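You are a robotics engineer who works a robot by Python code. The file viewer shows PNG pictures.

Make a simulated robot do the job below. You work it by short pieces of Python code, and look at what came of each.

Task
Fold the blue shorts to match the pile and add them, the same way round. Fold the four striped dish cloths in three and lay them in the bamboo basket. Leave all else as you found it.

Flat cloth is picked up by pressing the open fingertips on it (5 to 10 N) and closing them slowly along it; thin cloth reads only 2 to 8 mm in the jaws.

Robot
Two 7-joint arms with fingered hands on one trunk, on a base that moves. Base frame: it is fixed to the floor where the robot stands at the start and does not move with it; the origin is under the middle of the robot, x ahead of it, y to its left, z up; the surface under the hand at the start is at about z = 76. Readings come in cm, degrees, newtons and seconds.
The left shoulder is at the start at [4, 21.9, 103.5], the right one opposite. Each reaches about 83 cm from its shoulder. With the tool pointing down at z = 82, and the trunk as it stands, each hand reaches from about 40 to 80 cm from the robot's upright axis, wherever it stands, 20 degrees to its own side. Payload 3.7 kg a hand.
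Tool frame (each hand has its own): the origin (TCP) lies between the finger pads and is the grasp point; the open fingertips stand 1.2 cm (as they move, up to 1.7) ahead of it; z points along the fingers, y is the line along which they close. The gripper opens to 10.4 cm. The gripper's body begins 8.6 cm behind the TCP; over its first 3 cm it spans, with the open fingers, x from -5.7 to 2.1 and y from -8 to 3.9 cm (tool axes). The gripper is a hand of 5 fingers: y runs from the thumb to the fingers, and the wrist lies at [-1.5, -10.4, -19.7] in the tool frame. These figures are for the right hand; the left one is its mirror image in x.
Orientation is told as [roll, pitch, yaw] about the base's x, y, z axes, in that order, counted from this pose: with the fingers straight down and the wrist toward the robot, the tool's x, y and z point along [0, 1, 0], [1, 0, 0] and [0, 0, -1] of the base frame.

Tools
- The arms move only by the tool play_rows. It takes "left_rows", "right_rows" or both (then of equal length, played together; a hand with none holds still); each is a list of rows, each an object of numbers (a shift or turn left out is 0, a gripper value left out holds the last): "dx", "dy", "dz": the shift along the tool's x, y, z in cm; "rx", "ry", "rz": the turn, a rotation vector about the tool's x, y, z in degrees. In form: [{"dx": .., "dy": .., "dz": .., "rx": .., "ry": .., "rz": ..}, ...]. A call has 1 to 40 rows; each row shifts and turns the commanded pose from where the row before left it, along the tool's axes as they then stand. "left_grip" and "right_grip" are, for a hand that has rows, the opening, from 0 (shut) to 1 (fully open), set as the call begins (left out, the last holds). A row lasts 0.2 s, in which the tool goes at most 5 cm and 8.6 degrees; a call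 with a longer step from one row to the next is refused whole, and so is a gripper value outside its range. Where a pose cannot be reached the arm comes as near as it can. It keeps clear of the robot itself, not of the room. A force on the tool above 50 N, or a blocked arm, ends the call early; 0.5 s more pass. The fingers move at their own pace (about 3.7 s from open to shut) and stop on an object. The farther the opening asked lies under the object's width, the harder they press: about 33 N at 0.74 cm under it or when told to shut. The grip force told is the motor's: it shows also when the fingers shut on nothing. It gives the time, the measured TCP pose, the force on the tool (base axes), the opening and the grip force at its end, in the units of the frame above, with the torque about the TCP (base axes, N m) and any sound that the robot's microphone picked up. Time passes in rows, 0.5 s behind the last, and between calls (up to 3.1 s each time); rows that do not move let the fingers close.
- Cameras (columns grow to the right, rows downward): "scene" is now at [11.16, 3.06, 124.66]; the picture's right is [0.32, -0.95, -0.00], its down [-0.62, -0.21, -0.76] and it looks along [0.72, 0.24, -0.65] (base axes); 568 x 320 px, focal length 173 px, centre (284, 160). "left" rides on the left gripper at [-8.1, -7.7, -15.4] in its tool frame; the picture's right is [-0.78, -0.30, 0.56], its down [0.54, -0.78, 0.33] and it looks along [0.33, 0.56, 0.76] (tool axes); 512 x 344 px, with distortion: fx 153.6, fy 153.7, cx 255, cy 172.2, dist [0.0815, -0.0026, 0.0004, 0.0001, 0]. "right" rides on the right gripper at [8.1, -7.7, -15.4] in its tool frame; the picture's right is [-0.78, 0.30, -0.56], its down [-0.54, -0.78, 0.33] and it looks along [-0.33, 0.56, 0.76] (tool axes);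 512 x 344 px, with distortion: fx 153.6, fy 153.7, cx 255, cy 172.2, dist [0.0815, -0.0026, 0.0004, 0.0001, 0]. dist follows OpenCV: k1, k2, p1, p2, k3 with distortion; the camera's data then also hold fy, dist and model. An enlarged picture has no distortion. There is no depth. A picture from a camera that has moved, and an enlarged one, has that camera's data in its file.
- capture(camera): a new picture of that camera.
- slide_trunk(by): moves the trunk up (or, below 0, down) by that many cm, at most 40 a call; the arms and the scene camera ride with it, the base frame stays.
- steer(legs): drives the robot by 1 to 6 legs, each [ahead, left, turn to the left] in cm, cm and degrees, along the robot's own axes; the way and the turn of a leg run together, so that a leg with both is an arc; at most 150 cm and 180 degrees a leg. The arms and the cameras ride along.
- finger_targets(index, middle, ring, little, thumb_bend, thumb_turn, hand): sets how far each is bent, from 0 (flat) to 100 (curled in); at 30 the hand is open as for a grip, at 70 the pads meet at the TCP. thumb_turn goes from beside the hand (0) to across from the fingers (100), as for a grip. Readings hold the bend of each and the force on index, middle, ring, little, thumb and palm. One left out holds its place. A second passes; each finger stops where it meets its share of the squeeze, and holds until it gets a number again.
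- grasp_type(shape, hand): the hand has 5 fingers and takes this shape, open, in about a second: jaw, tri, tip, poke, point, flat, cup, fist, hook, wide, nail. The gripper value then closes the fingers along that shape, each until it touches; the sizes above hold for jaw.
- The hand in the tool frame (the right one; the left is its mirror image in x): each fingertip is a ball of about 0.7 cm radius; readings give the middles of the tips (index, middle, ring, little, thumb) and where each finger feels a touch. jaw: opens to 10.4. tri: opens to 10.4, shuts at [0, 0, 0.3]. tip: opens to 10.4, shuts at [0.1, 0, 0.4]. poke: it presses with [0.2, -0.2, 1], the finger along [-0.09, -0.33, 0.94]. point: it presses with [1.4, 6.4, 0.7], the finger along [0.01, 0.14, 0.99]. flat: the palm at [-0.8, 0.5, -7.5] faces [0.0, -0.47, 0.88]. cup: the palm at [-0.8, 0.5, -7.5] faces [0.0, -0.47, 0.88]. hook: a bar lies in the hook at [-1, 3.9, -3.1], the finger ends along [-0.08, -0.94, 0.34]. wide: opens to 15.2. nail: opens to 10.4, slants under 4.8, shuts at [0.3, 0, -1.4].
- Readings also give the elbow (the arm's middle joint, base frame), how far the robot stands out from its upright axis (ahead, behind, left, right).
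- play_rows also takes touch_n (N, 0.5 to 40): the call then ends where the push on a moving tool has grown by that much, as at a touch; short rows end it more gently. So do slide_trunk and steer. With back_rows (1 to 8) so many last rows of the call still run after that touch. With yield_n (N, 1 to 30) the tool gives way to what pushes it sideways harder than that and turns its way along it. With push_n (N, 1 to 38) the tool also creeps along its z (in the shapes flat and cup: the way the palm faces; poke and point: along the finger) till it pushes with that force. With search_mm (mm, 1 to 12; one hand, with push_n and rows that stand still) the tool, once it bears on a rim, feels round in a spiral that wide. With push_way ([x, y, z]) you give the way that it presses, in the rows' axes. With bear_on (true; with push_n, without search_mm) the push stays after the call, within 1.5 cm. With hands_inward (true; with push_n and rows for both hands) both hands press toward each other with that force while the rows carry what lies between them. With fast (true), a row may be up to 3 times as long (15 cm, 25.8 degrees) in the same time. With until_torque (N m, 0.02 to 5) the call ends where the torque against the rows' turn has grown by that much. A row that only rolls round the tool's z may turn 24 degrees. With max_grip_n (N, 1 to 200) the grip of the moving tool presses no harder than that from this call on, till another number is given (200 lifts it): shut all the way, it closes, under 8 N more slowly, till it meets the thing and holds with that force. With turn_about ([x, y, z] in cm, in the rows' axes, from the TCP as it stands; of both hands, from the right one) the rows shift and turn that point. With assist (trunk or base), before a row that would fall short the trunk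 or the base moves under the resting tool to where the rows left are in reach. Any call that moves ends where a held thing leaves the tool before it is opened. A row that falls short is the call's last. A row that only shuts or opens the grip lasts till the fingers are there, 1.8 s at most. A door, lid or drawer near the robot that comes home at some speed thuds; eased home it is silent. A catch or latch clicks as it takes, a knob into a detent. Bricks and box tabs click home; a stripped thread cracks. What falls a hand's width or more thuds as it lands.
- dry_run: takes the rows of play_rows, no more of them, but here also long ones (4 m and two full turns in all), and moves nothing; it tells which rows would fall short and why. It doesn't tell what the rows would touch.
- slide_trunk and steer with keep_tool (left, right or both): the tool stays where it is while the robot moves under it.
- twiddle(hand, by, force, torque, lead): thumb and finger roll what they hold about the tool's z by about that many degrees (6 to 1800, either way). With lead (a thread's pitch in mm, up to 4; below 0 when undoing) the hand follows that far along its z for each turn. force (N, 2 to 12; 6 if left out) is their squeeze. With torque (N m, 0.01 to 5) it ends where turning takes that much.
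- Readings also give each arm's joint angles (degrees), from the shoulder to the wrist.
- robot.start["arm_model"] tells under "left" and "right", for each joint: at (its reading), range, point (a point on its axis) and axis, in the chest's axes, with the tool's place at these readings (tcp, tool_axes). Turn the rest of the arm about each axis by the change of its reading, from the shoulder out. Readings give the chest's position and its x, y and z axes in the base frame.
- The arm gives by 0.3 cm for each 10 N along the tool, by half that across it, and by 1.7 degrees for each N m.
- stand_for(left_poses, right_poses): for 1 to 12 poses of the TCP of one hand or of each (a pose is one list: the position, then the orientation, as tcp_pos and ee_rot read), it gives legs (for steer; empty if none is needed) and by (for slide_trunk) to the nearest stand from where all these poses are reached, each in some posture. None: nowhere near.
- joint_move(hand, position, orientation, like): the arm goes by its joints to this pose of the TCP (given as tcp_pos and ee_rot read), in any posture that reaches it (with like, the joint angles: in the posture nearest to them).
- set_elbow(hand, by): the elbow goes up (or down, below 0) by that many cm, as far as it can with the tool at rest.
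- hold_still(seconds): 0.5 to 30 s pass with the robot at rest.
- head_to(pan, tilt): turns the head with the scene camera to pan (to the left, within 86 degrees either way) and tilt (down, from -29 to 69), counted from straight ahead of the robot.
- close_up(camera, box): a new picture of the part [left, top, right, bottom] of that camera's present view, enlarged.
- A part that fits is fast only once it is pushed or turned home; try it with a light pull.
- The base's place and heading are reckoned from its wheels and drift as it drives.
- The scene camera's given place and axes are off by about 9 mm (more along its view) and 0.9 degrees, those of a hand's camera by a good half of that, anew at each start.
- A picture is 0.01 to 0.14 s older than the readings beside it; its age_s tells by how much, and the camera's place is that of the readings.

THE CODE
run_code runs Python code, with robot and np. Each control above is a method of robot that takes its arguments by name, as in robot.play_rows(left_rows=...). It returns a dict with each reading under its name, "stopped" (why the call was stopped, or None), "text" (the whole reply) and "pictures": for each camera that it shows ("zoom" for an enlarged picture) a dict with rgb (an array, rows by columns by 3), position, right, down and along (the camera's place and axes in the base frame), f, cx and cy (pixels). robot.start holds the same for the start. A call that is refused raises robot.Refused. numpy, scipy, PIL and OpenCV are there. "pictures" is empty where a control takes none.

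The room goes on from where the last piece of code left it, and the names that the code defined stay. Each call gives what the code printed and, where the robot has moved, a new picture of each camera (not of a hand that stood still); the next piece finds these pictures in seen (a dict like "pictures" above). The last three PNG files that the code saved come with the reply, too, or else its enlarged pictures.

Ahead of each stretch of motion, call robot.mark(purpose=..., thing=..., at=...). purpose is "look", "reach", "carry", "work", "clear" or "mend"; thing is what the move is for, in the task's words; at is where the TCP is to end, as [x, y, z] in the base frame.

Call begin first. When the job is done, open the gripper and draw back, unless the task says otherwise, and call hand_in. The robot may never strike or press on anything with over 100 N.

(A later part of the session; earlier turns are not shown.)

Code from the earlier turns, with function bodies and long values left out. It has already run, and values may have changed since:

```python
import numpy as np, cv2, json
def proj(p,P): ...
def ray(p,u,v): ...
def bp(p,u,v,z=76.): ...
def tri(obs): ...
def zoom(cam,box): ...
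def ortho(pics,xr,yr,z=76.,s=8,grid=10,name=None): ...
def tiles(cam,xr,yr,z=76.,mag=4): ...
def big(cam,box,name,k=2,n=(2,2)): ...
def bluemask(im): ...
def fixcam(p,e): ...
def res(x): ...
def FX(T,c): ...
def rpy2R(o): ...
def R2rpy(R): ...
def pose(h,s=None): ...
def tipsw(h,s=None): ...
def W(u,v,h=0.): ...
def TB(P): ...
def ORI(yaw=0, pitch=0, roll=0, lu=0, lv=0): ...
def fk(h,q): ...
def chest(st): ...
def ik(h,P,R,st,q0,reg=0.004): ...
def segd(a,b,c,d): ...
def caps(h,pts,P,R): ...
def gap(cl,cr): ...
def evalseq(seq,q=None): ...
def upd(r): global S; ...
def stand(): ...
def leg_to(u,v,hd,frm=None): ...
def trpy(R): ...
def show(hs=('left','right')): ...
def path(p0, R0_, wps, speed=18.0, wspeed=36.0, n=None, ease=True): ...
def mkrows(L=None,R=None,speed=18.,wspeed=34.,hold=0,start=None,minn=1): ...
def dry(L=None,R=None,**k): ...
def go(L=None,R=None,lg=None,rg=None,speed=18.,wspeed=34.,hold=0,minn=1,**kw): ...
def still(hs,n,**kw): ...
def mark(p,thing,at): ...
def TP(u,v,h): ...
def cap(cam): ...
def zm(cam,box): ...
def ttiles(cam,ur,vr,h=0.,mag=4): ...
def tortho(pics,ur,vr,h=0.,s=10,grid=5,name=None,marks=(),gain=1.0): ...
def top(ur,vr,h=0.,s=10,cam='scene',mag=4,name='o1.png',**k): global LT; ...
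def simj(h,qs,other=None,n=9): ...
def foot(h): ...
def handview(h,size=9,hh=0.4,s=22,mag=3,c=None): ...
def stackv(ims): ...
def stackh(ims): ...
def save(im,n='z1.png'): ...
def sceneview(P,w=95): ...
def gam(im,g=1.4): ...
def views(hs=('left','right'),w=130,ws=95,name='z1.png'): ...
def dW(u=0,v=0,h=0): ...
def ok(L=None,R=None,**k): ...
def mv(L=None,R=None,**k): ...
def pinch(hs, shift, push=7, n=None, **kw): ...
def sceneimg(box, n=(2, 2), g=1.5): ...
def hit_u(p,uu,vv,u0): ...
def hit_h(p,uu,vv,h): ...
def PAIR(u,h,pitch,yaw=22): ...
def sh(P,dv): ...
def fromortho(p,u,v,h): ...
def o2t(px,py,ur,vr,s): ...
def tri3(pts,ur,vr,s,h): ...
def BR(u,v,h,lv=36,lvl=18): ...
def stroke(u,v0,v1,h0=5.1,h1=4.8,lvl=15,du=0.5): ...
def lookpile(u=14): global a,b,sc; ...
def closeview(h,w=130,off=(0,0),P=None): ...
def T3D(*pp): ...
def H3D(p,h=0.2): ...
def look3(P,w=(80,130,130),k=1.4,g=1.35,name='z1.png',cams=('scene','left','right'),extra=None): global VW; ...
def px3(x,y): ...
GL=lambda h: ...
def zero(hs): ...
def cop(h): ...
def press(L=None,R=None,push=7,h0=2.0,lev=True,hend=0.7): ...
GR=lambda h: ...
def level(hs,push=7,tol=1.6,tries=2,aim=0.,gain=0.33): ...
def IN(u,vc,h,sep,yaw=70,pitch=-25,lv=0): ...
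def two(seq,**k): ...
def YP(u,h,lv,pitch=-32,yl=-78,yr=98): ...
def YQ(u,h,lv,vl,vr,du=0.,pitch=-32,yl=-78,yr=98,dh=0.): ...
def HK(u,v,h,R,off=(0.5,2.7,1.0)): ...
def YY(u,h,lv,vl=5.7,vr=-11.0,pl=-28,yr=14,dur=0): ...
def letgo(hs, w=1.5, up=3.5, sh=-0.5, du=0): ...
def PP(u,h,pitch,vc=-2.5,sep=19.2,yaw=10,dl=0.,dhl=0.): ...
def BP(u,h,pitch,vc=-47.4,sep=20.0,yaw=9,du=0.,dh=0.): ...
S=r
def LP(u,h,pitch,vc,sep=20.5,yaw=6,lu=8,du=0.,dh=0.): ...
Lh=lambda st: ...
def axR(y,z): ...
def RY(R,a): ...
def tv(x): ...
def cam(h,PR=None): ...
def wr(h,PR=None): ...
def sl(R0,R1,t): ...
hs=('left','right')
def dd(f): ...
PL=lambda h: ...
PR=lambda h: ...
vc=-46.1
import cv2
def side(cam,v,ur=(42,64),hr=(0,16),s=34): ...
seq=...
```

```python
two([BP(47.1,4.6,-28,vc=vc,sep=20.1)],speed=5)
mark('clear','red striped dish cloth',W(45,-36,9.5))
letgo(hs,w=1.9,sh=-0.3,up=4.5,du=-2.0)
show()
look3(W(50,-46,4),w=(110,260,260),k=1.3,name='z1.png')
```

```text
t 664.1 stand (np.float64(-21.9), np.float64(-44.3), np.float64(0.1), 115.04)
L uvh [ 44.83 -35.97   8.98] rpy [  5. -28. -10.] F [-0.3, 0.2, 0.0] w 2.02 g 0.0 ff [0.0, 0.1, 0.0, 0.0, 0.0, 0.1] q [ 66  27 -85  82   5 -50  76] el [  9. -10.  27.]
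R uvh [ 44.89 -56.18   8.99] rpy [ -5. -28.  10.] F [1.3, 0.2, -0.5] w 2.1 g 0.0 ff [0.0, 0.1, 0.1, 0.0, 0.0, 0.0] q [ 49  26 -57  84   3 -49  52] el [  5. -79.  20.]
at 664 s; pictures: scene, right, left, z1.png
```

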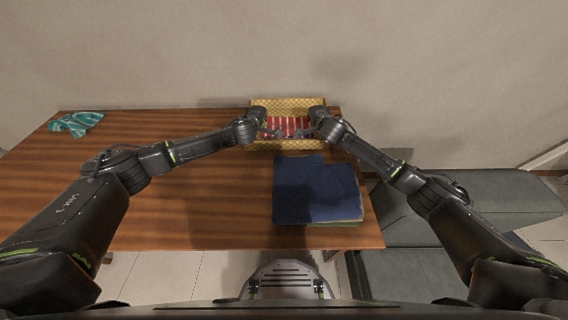

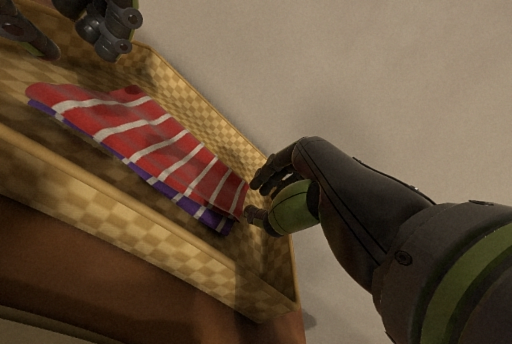

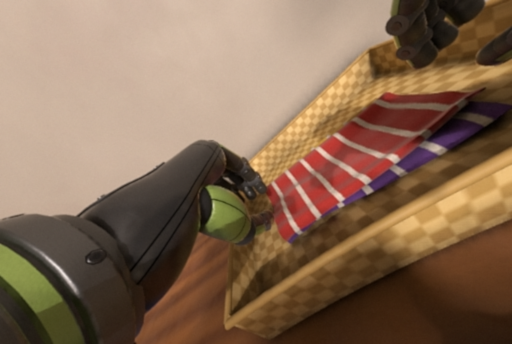

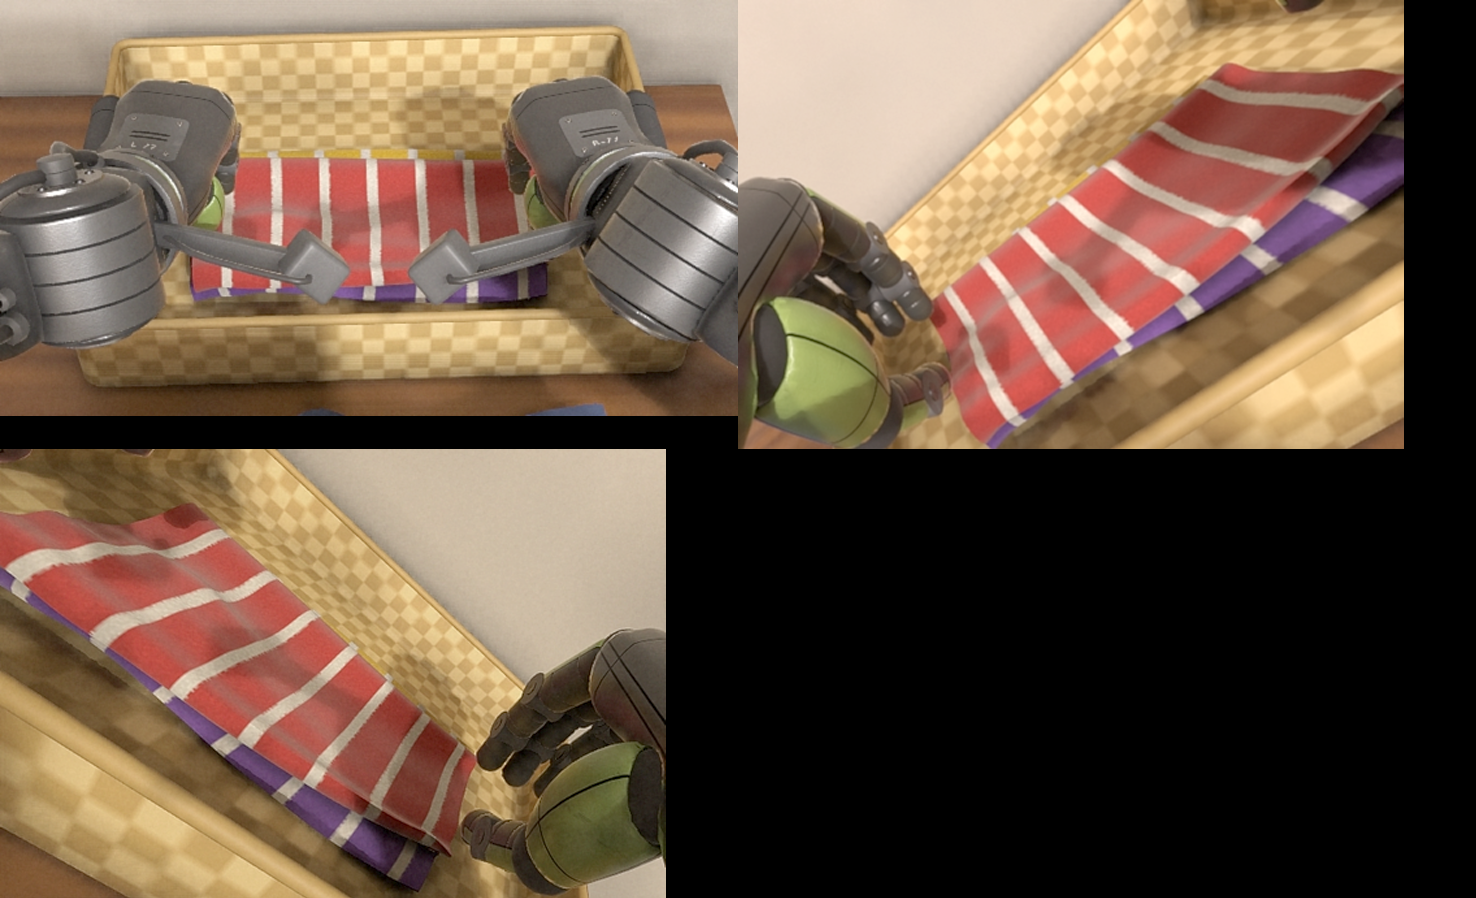

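```python
L=[(W(42.5,-33,14),ORI(-9,-26)),(W(39,-23,17),ORI(-8,-28))]
R=[(W(42,-58,14.5),ORI(11,-23)),(W(37,-64,20),ORI(16,-16))]
mark('clear','red striped dish cloth',L[-1][0])
mv(L=L,R=R,speed=16)
show()
top((34,70),(-70,-24),h=3.0,s=22,mag=5,name='o1.png');
look3(W(50,-46,3),w=(100,200,200),k=1.3,name='z1.png')
```

```text
t 666.0 stand (np.float64(-21.9), np.float64(-44.3), np.float64(0.1), 115.04)
L uvh [ 39.07 -22.99  17.06] rpy [  0. -28.  -8.] F [-0.3, 0.3, 0.2] w 2.02 g 0.0 ff [0.1, 0.0, 0.1, 0.1, 0.1, 0.0] q [ 71  55 -82 106  19 -45  69] el [ 1.  2. 32.]
R uvh [ 37.1  -64.08  20.06] rpy [  0. -16.  16.] F [0.5, 0.9, -0.2] w 2.1 g 0.0 ff [0.1, 0.1, 0.0, 0.0, 0.1, 0.0] q [ 59  48 -53 104  46 -61  34] el [  2. -89.  28.]
at 666 s; pictures: scene, right, left, o1.png, z1.png
```

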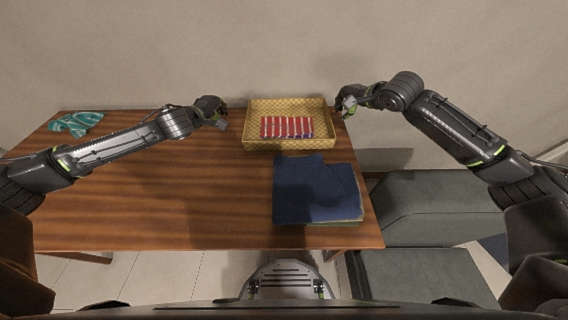

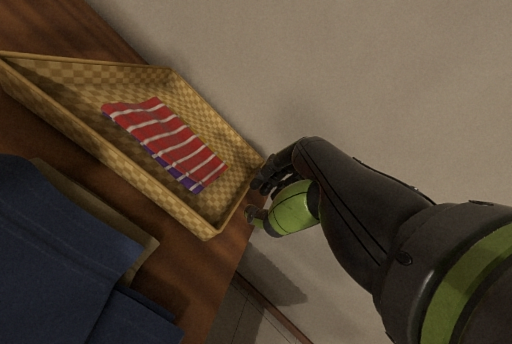

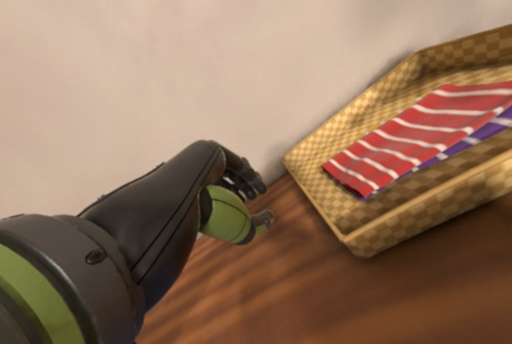

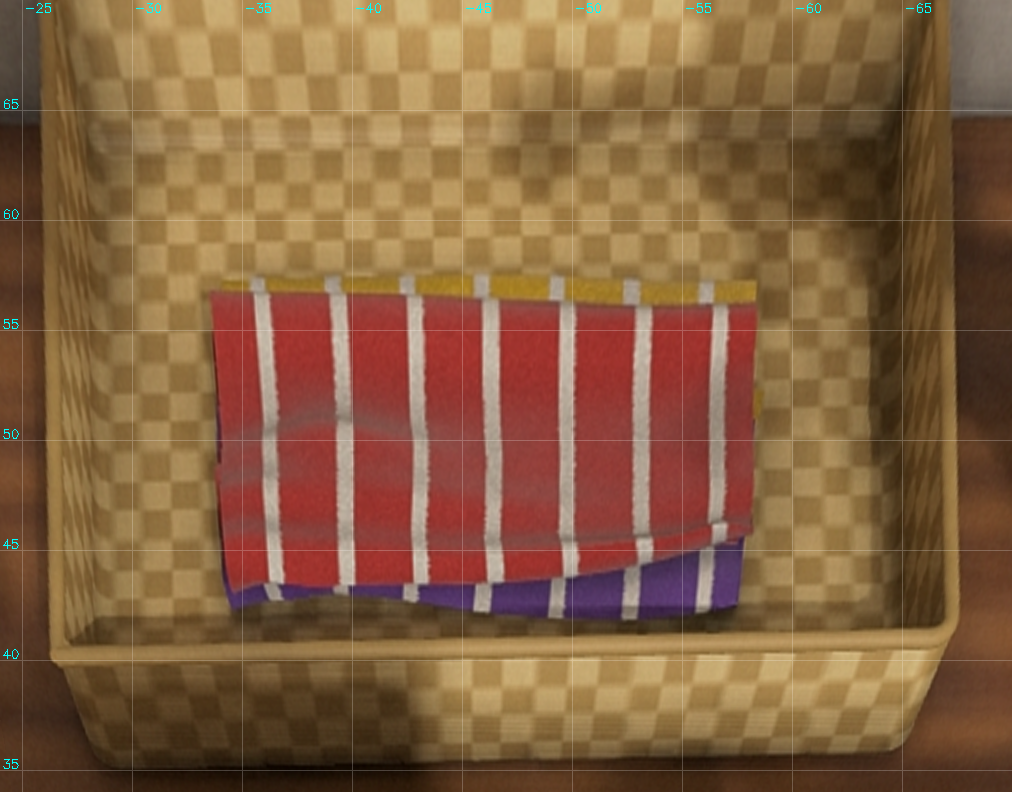

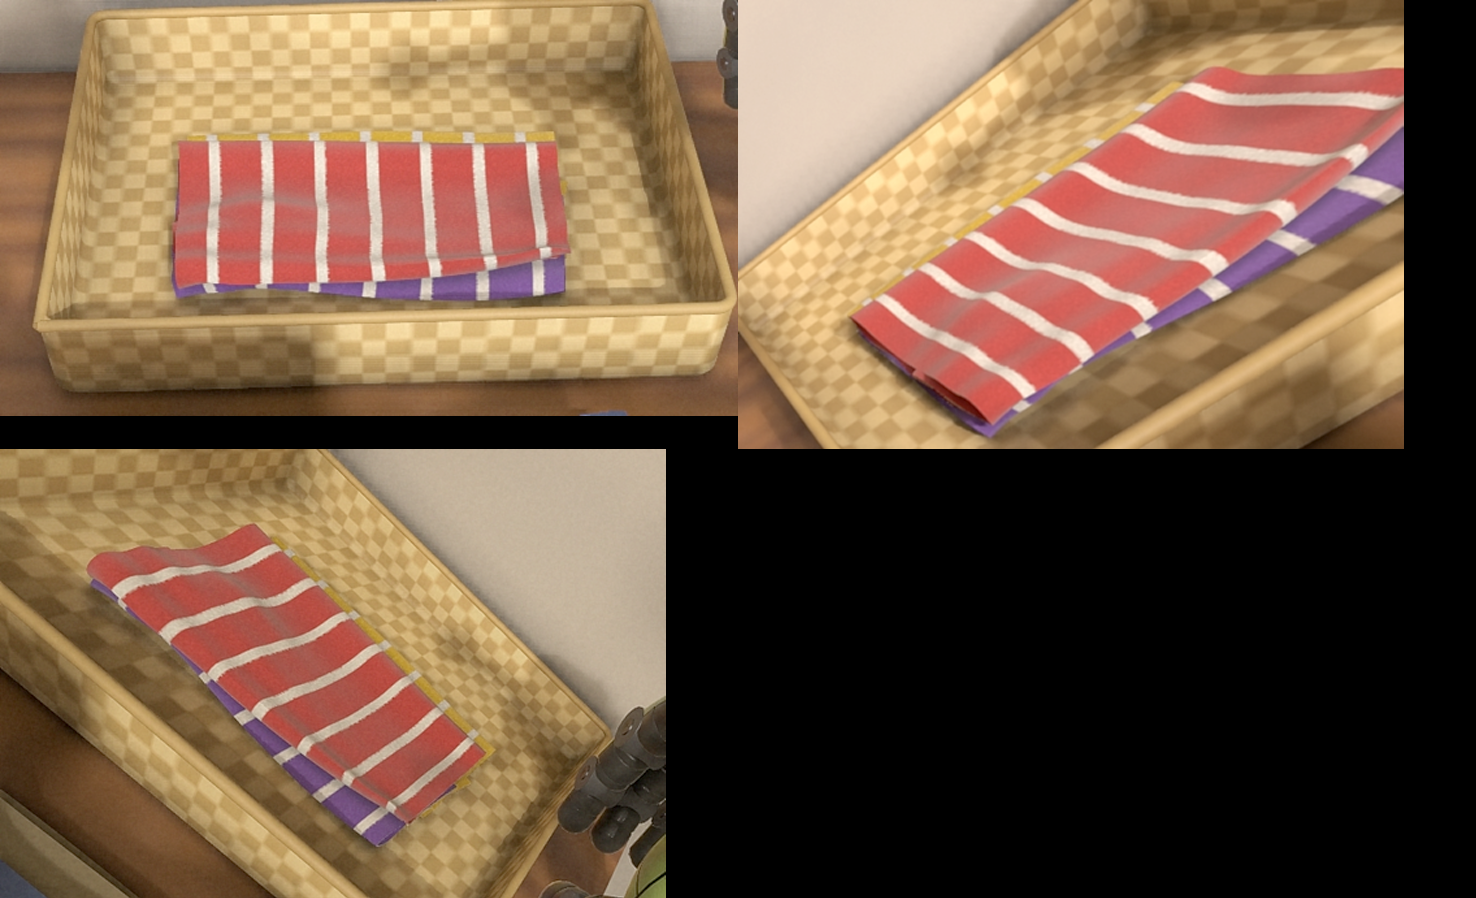

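```python
T3D((212,284),(1028,392),(115,590))
T3D((378,279),(1218,268),(259,712))
T3D((545,258),(393,809))
T3D((213,142),(877,298),(274,547))
T3D((372,142),(1022,203),(373,649))
T3D((533,142),(1187,88),(472,737))
T3D((267,203),(975,298),(232,600))
T3D((375,210),(1110,235),(323,685))
mark('reach','teal striped dish cloth',W(40,66,17))
upd(robot.steer(legs=[leg_to(-21.3,44.3,0)]))
print(S['stopped']); show()
top((40,74),(42,84),h=0.5,s=22,mag=5,name='o1.png');
look3(W(54,68,1.2),w=(50,110,70),k=1.3,name='z1.png')
```

```text
[ 43.88 -36.49   2.79] [0.14 0.14 0.28]
[ 44.99 -46.53   1.81] [0.06 0.28 0.32]
[ 46.9  -56.85   1.63] [0.11 0.11]
[ 56.24 -35.85   3.22] [0.08 0.13 0.05]
[ 56.13 -46.32   2.87] [0.3 0.3 0. ]
[ 56.03 -56.82   3.  ] [0.14 0.52 0.4 ]
[ 49.97 -39.25   3.36] [0.39 0.41 0.46]
[ 50.66 -46.6    1.83] [0.37 0.38 0.14]
None
t 671.0 stand (np.float64(-20.7), np.float64(45.5), np.float64(-1.2), 115.03)
L uvh [41.02 65.53 17.07] rpy [  0. -28. -10.] F [-0.1, 0.5, 0.1] w 2.02 g 0.1 ff [0.0, 0.0, 0.0, 0.0, 0.0, 0.0] q [ 71  55 -82 106  19 -45  69] el [ 3. 92. 32.]
R uvh [37.99 24.49 19.98] rpy [  0. -16.  15.] F [0.6, 0.8, -0.4] w 2.1 g 0.2 ff [0.0, 0.0, 0.0, 0.0, 0.1, 0.0] q [ 59  48 -53 104  46 -61  34] el [ 2.  0. 28.]
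at 671 s; pictures: scene, right, left, o1.png, z1.png
```

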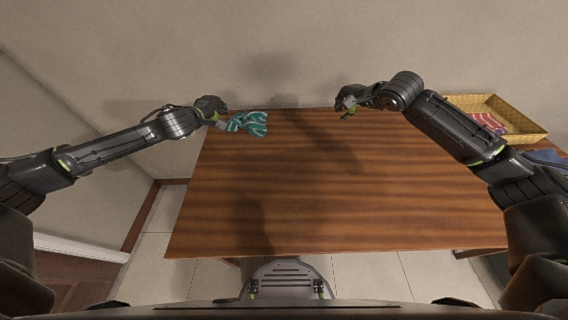

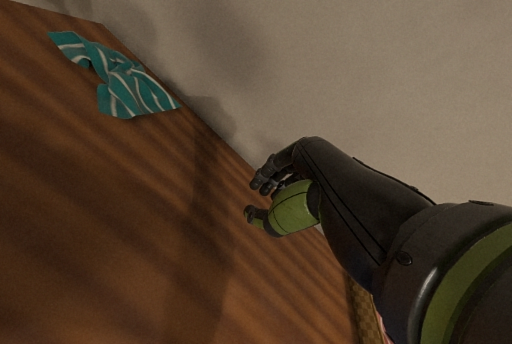

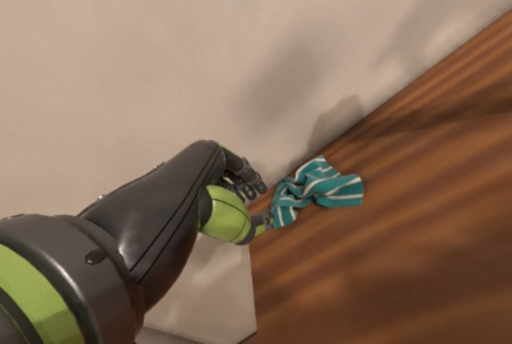

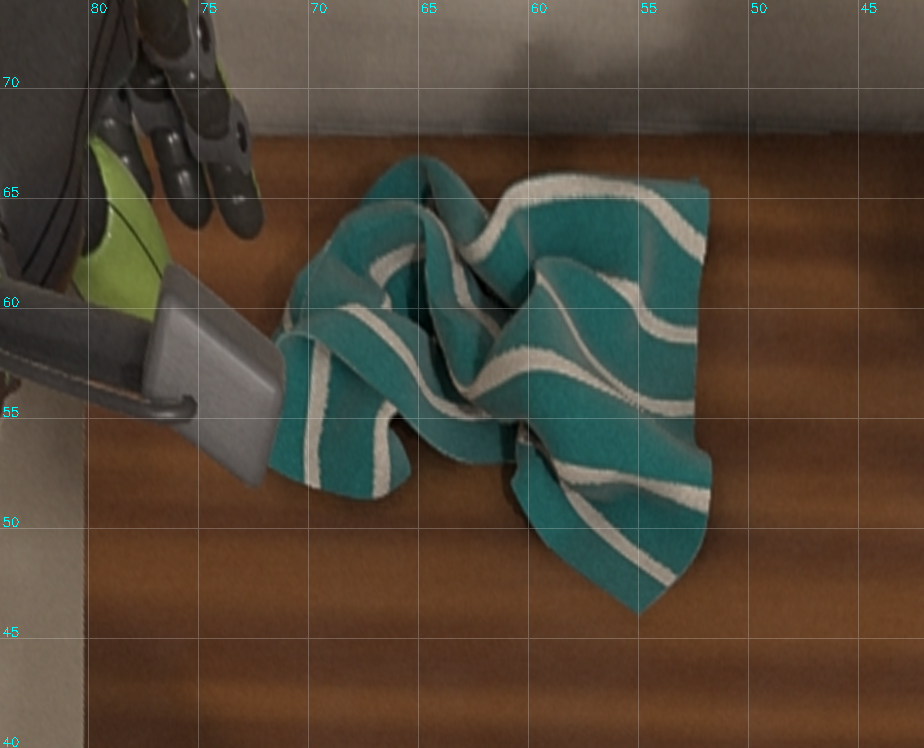

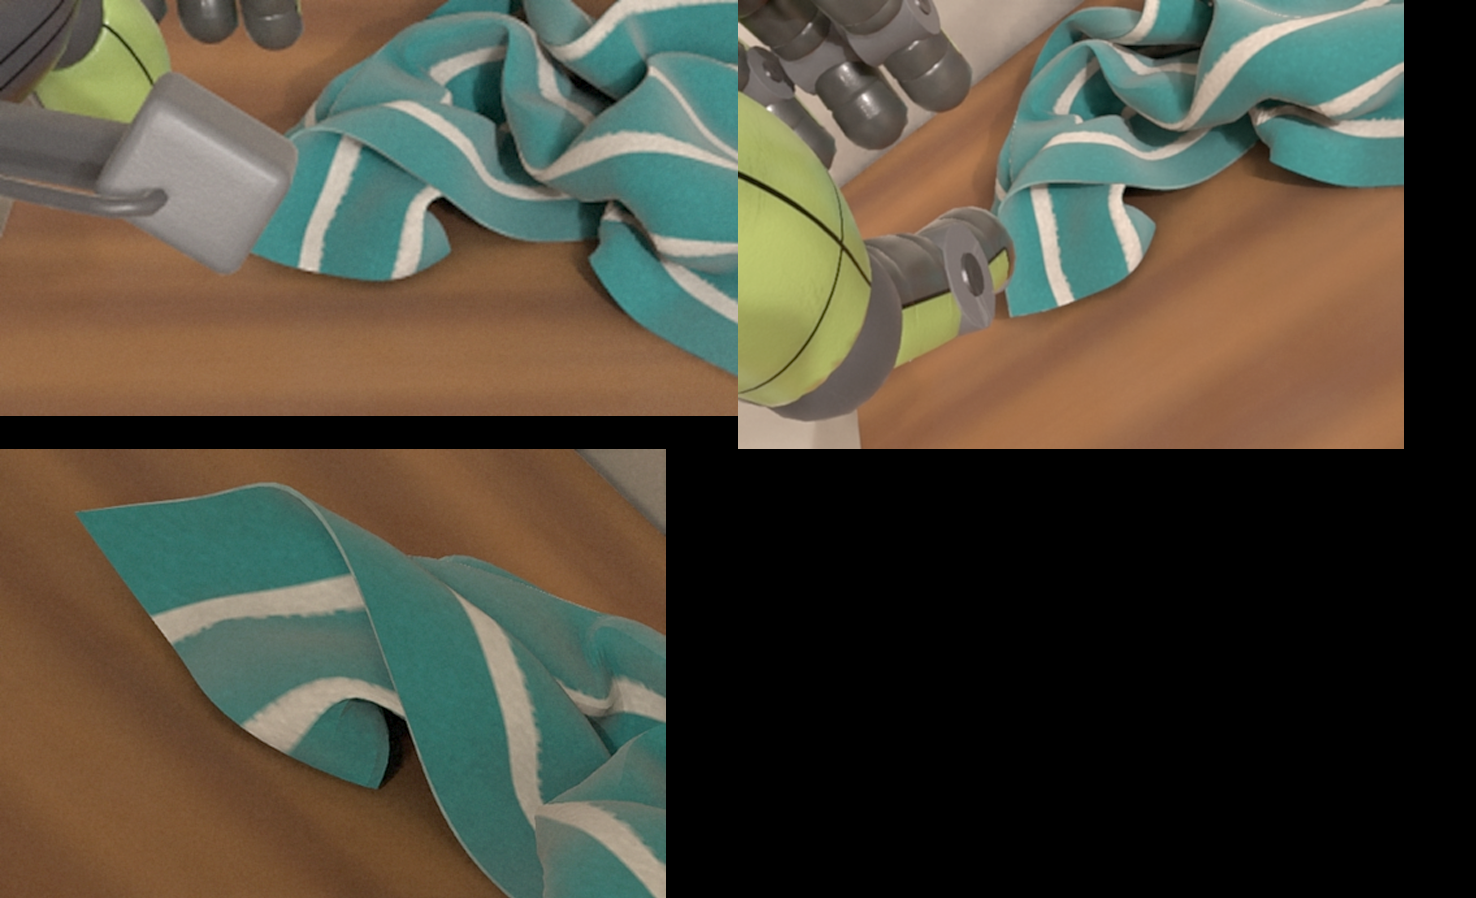

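```python
print('corner'); T3D((1010,317),(76,513))
print('stripe1 hem'); T3D((310,271),(1066,305),(162,630))
print('stripe2 hem'); T3D((403,277),(1136,268),(265,740))
print('fold'); T3D((450,247),(1155,225),(378,788))
print('long edge top'); T3D((300,133),(1003,203),(275,484))
print('T1', H3D((0,0),0.3)*0)
st=stand()
for yaw,p in [(0,-35),(-10,-38),(-20,-38)]:
    evalseq([(st,(W(53,70.3,2.2),ORI(yaw,p)),pose('right'))])
print(S['stands out'])
```

```text
corner
[51.84 71.63  1.75] [0.15 0.15]
stripe1 hem
[52.   69.81  0.47] [0.07 0.16 0.23]
stripe2 hem
[51.77 66.81  0.27] [0.05 0.19 0.24]
fold
[53.06 65.43  0.21] [0.04 0.24 0.2 ]
long edge top
[53.89 69.28  4.51] [0.06 0.13 0.15]
T1 [0. 0. 0.]
(np.float64(-20.7), np.float64(45.5), np.float64(-1.2), 115.03)  l e=0.0/0 q=[ 52  29 -67  53 -22 -22  91] el=[ 7 81 22] r e=0.0/0 q=[ 59  48 -53 103  46 -61  33] el=[ 2  1 28] gap 30.8
(np.float64(-20.7), np.float64(45.5), np.float64(-1.2), 115.03)  l e=0.0/0 q=[ 45  27 -47  49  -5  -3  55] el=[ 5 80 19] r e=0.0/0 q=[ 59  48 -53 103  46 -61  33] el=[ 2  1 28] gap 30.8
(np.float64(-20.7), np.float64(45.5), np.float64(-1.2), 115.03)  l e=0.0/0 q=[ 55  30 -71  39  14  13  52] el=[ 8 81 23] r e=0.0/0 q=[ 59  48 -53 103  46 -61  33] el=[ 2  1 28] gap 30.8
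[65.0, 35.0, 54.0, 52.0]
at 671 s; pictures: none, as the robot has not moved
```

```python
look3(W(50,55,0.8),w=(44,80,70),k=1.3,name='z1.png')
```

```text
at 671 s; pictures: z1.png
```

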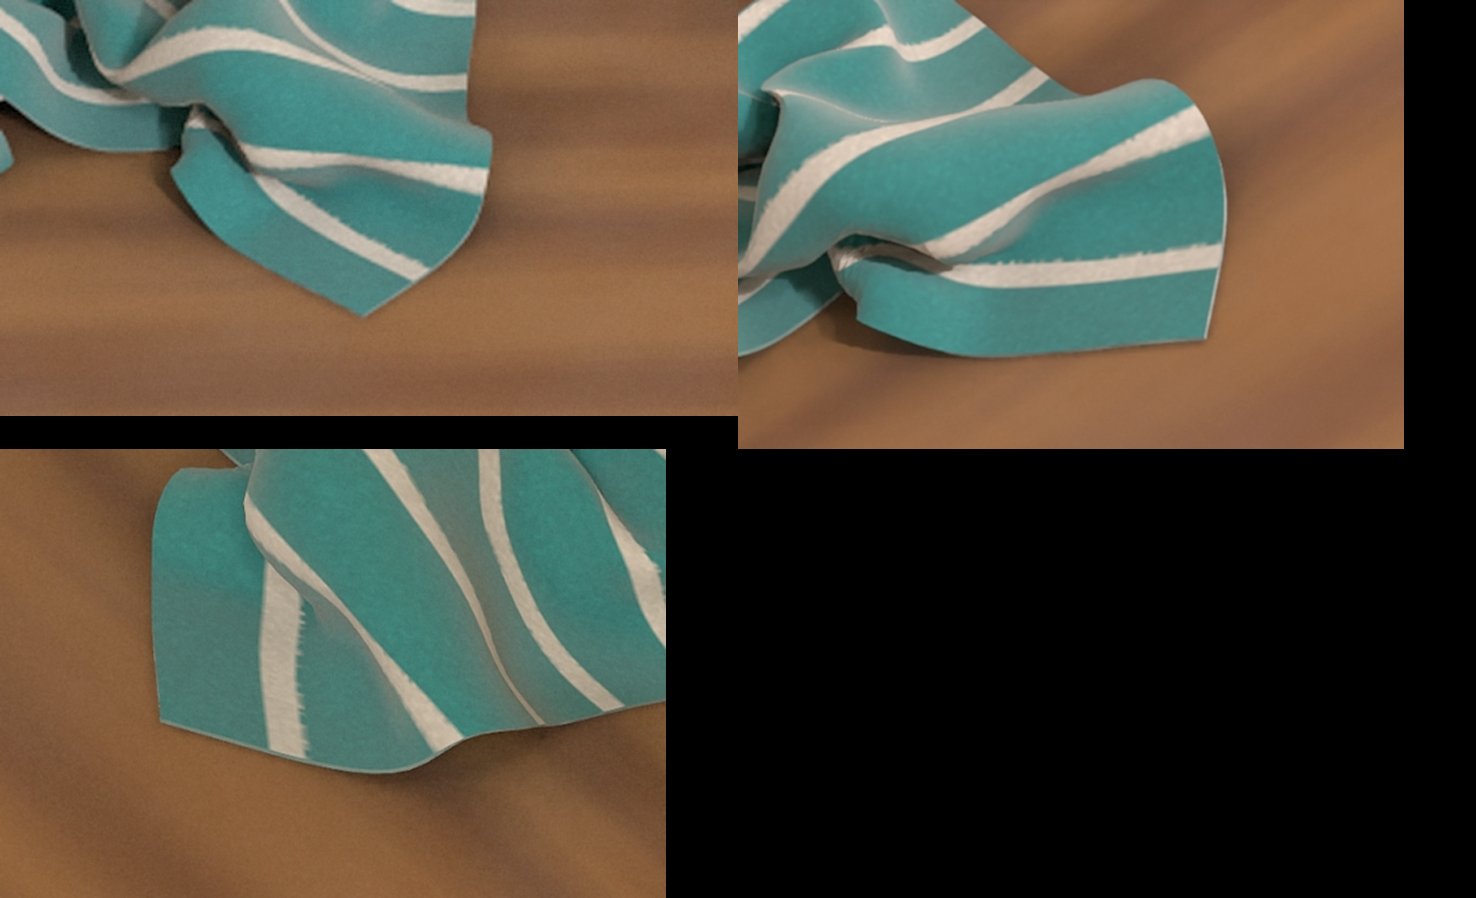

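```python
print('corner'); T3D((363,317),(1206,339),(161,721))
print('stripe1 end'); T3D((420,276),(1219,256),(289,753))
print('stripe2 end'); T3D((485,182),(1203,120),(449,745))
print('stripe2 fold'); T3D((250,160),(930,248),(248,505))
print('long edge kink'); T3D((171,170),(857,319),(183,468))
st=stand()
for u,yaw,p in [(49.1,0,-1),(49.1,8,-1),(48.8,0,-3)]:
    evalseq([(st,(W(u,55.2,1.1),ORI(yaw,p)),pose('right'))])
print(ok(L=[(W(46,57,8),ORI(-3,-12)),(W(49.1,55.2,3),ORI(3,-1)),(W(49.1,55.2,0.8),ORI(3,-1))]))
```

```text
corner
[46.35 55.03  0.21] [0.01 0.21 0.2 ]
stripe1 end
[47.83 53.51  0.27] [0.04 0.21 0.23]
stripe2 end
[49.87 51.64  1.75] [0.03 0.22 0.21]
stripe2 fold
[50.51 58.11  2.49] [0.17 0.08 0.26]
long edge kink
[51.17 60.52  1.37] [0.01 0.14 0.13]
(np.float64(-20.7), np.float64(45.5), np.float64(-1.2), 115.03)  l e=0.0/0 q=[ 68  10 -78  41  44 -48  44] el=[13 70 27] r e=0.0/0 q=[ 59  48 -53 103  46 -61  33] el=[ 2  1 28] gap 17.6
(np.float64(-20.7), np.float64(45.5), np.float64(-1.2), 115.03)  l e=0.0/0 q=[ 68   8 -78  39  39 -52  54] el=[13 69 27] r e=0.0/0 q=[ 59  48 -53 103  46 -61  33] el=[ 2  1 28] gap 16.6
(np.float64(-20.7), np.float64(45.5), np.float64(-1.2), 115.03)  l e=0.0/0 q=[ 67  12 -80  46  41 -47  49] el=[13 71 27] r e=0.0/0 q=[ 59  48 -53 103  46 -61  33] el=[ 2  1 28] gap 17.6
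True
at 671 s; pictures: scene
```

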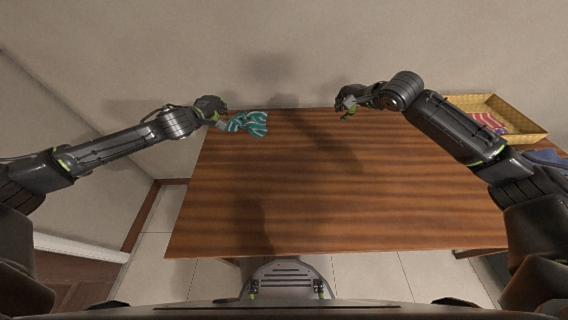

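```python
R=ORI(-3,-12); P=W(51.5,56.0,1.95)
mark('reach','teal striped dish cloth',P)
mv(L=[(W(47.5,59.5,10),ORI(-5,-19)),(W(51.2,56.2,5.0),R),(P,R)],lg=0.36,speed=14)
show(('left',))
look3(W(51,56,1.5),w=(50,130,70),k=1.3,name='z1.png')
```

```text
t 673.1 stand (np.float64(-20.7), np.float64(45.5), np.float64(-1.2), 115.01)
L uvh [51.55 56.04  1.92] rpy [  0. -12.  -3.] F [-0.6, 0.4, 0.4] w 3.75 g 0.1 ff [0.0, 0.0, 0.1, 0.1, 0.1, 0.0] q [ 68  15 -86  48  34 -38  57] el [13. 73. 27.]
at 673 s; pictures: scene, left, z1.png
```

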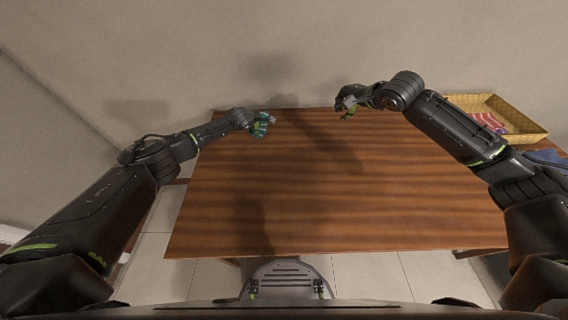

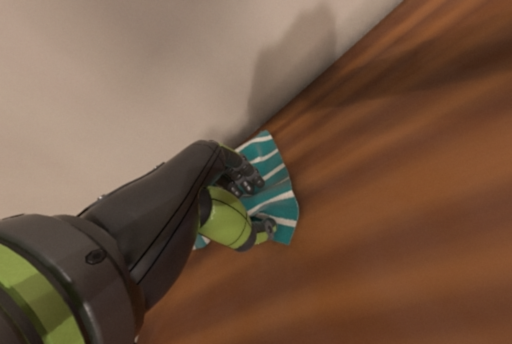

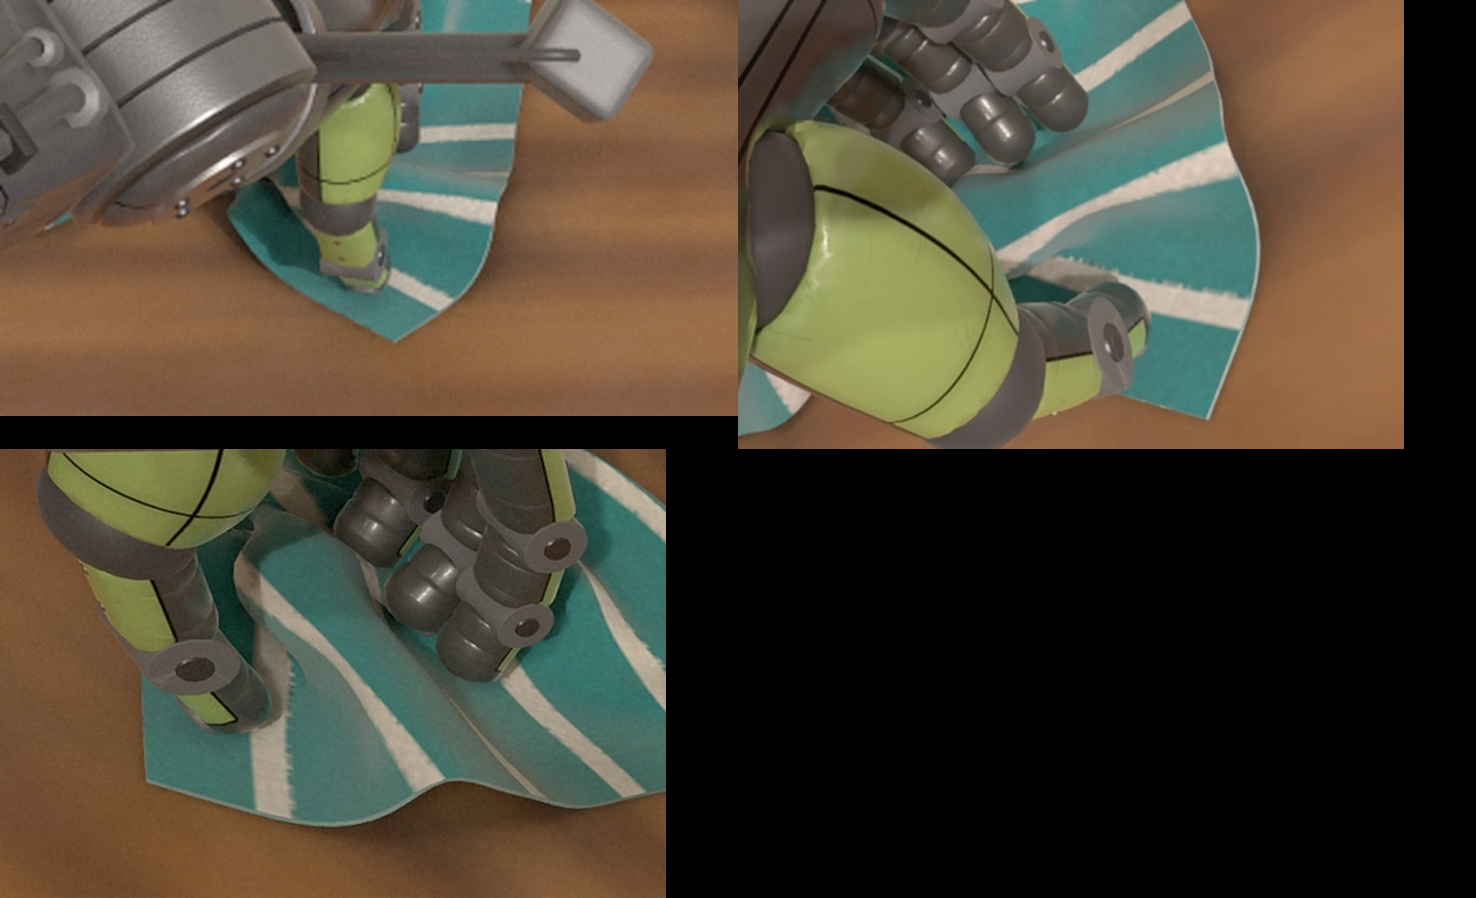

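```python
go(L=[(W(51.3,56.0,1.55),ORI(-3,-10))],lg=0.0,minn=6,hold=3,max_grip_n=12)
show(('left',))
mark('carry','teal striped dish cloth',W(40,55,37))
mv(L=[(W(50,56,8),ORI(-2,-14))],speed=13)
show(('left',))
look3(W(50,56,5),w=(70,150,90),k=1.3,name='z1.png')
```

```text
t 676.2 stand (np.float64(-20.6), np.float64(45.5), np.float64(-1.2), 115.01)
L uvh [51.26 55.95  1.57] rpy [ -0. -10.  -3.] F [0.0, -0.1, 0.8] w 0.0 g 12.8 ff [0.0, 0.1, 0.0, 0.0, 0.1, 0.0] q [ 68  15 -85  47  37 -39  54] el [13. 73. 27.]
t 677.3 stand (np.float64(-20.7), np.float64(45.5), np.float64(-1.2), 114.99)
L uvh [49.98 56.03  7.95] rpy [  0. -14.  -2.] F [0.0, -0.1, 0.1] w 0.0 g 12.1 ff [0.0, 0.0, 0.0, 0.0, 0.0, 0.0] q [ 73  22 -86  65  32 -48  63] el [13. 77. 30.]
at 677 s; pictures: scene, left, z1.png
```

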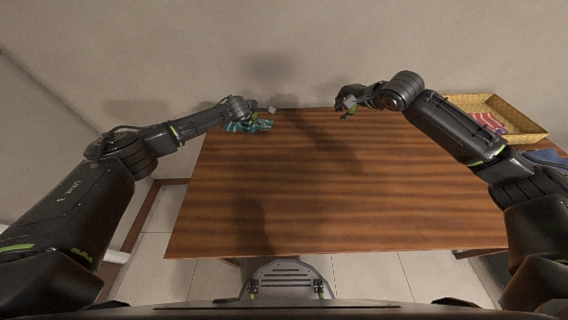

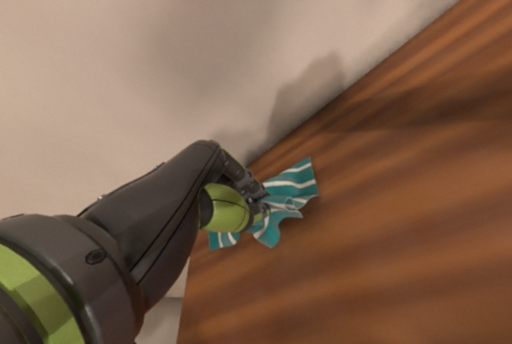

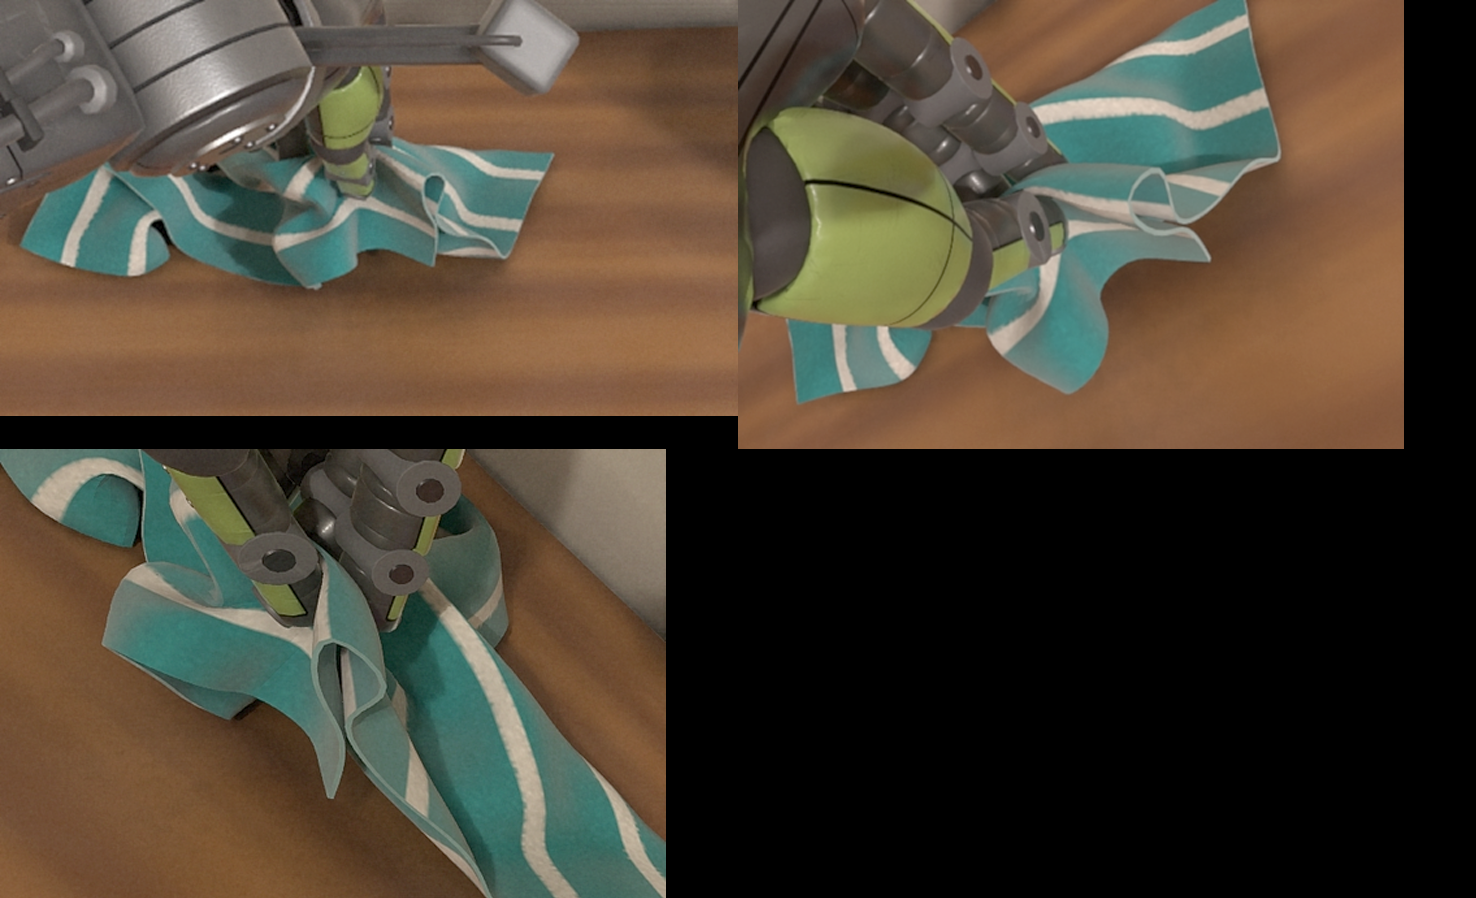

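```python
L=[(W(47,56,18),ORI(1,-19)),(W(43,55,28.5),ORI(4,-24)),(W(40,53.5,36.5),ORI(6,-28))]
Rr=axR((0.8,-0.58,0.12),(0.58,0.78,-0.22))
R=[(W(35,26,19.7),sl(pose('right')[1],Rr,0.33)),(W(33,29.5,19.4),sl(pose('right')[1],Rr,0.67)),(W(31,33.5,19),Rr)]
evalseq([(stand(),l,r) for l,r in zip(L,R)])
mv(L=L,R=R,speed=13,hold=5)
show()
look3(W(40,53,20),w=(130,200,200),k=1.3,name='z1.png')
```

```text
(np.float64(-20.7), np.float64(45.5), np.float64(-1.2), 114.99)  l e=0.0/0 q=[ 79  28 -83  83  29 -63  69] el=[12 80 33] r e=0.0/0 q=[ 42  53 -41 112  41 -49  57] el=[-3 -1 25] gap 17.2
(np.float64(-20.7), np.float64(45.5), np.float64(-1.2), 114.99)  l e=0.0/0 q=[ 87  30 -80  96  31 -78  73] el=[12 81 38] r e=0.0/0 q=[ 20  42 -24 118  25 -42  77] el=[-8  3 16] gap 16.4
(np.float64(-20.7), np.float64(45.5), np.float64(-1.2), 114.99)  l e=0.0/0 q=[ 96  29 -79 101  35 -88  75] el=[12 80 42] r e=0.0/0 q=[  3  18 -14 121  10 -35  87] el=[-14  14   9] gap 19.2
t 681.3 stand (np.float64(-20.6), np.float64(45.5), np.float64(-1.2), 115.08)
L uvh [39.97 53.56 36.53] rpy [ -0. -28.   6.] F [-0.1, 0.3, 0.0] w 0.0 g 12.6 ff [0.0, 0.1, 0.0, 0.0, 0.0, 0.0] q [ 94  29 -76 102  34 -90  74] el [13. 80. 42.]
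R uvh [30.96 33.53 18.97] rpy [ 77.  -7. -35.] F [1.6, 3.8, -1.2] w 2.1 g 0.0 ff [0.0, 0.1, 0.0, 0.1, 0.0, 0.0] q [  4  24 -19 122   3 -34  99] el [-13.  11.  10.]
at 682 s; pictures: scene, right, left, z1.png
```

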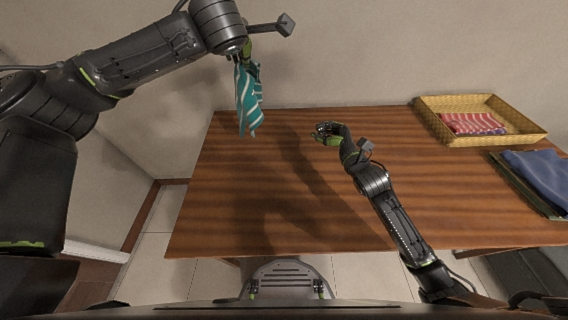

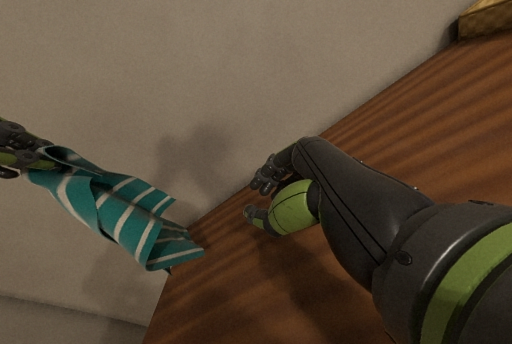

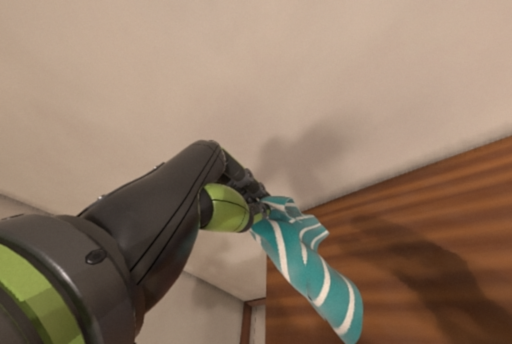

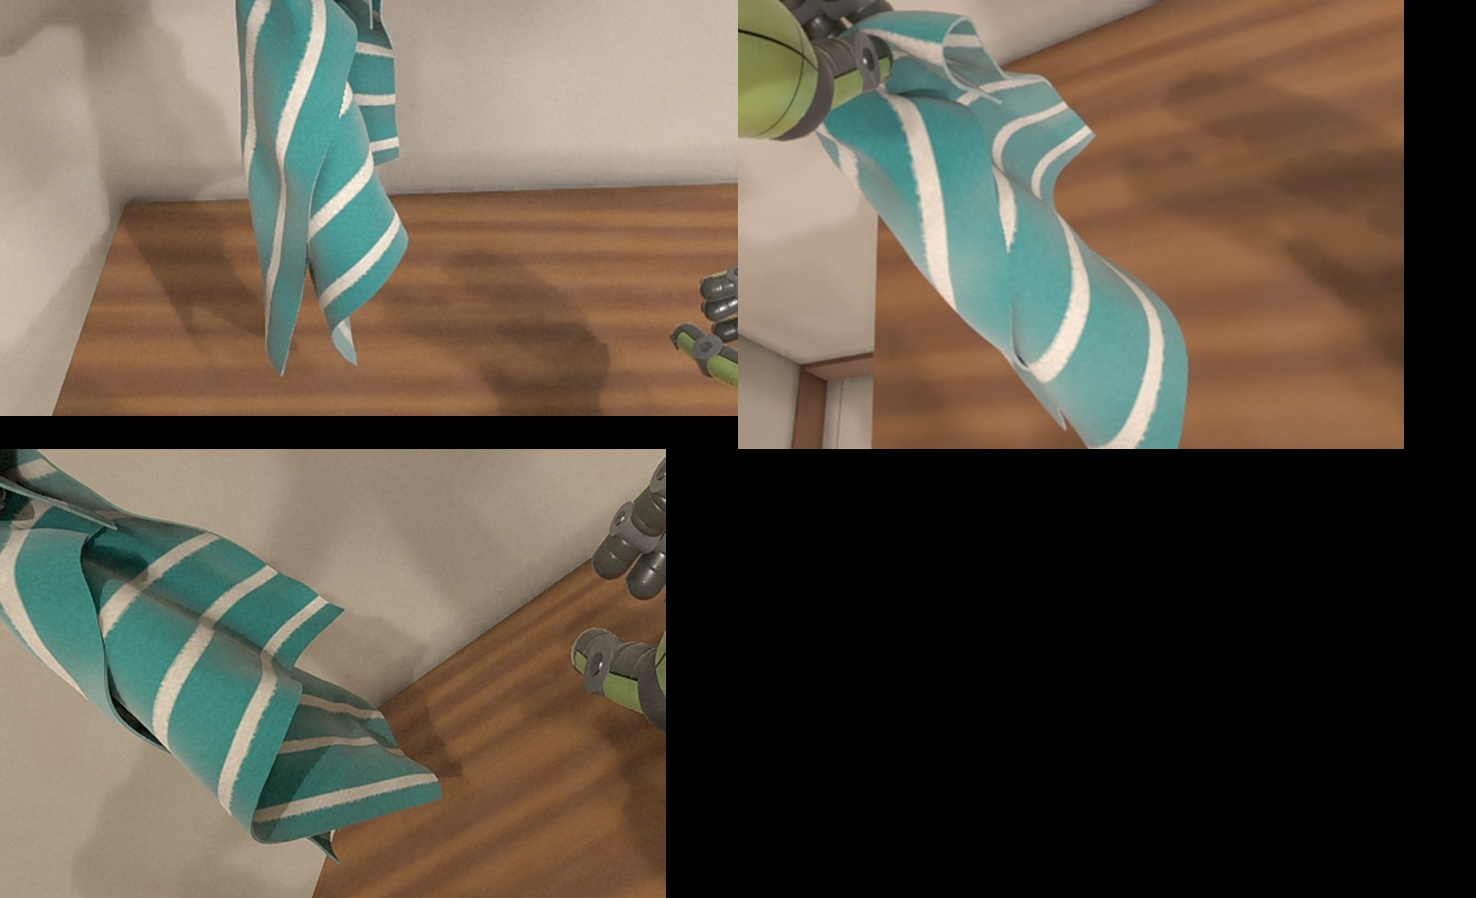

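```python
C=T3D((399,157),(1095,135),(344,609))
look3(W(46,52,20),w=(44,70,70),k=1.3,name='z1.png')
```

```text
[43.79 51.13 20.93] [0.13 0.2  0.09]
at 684 s; pictures: z1.png
```

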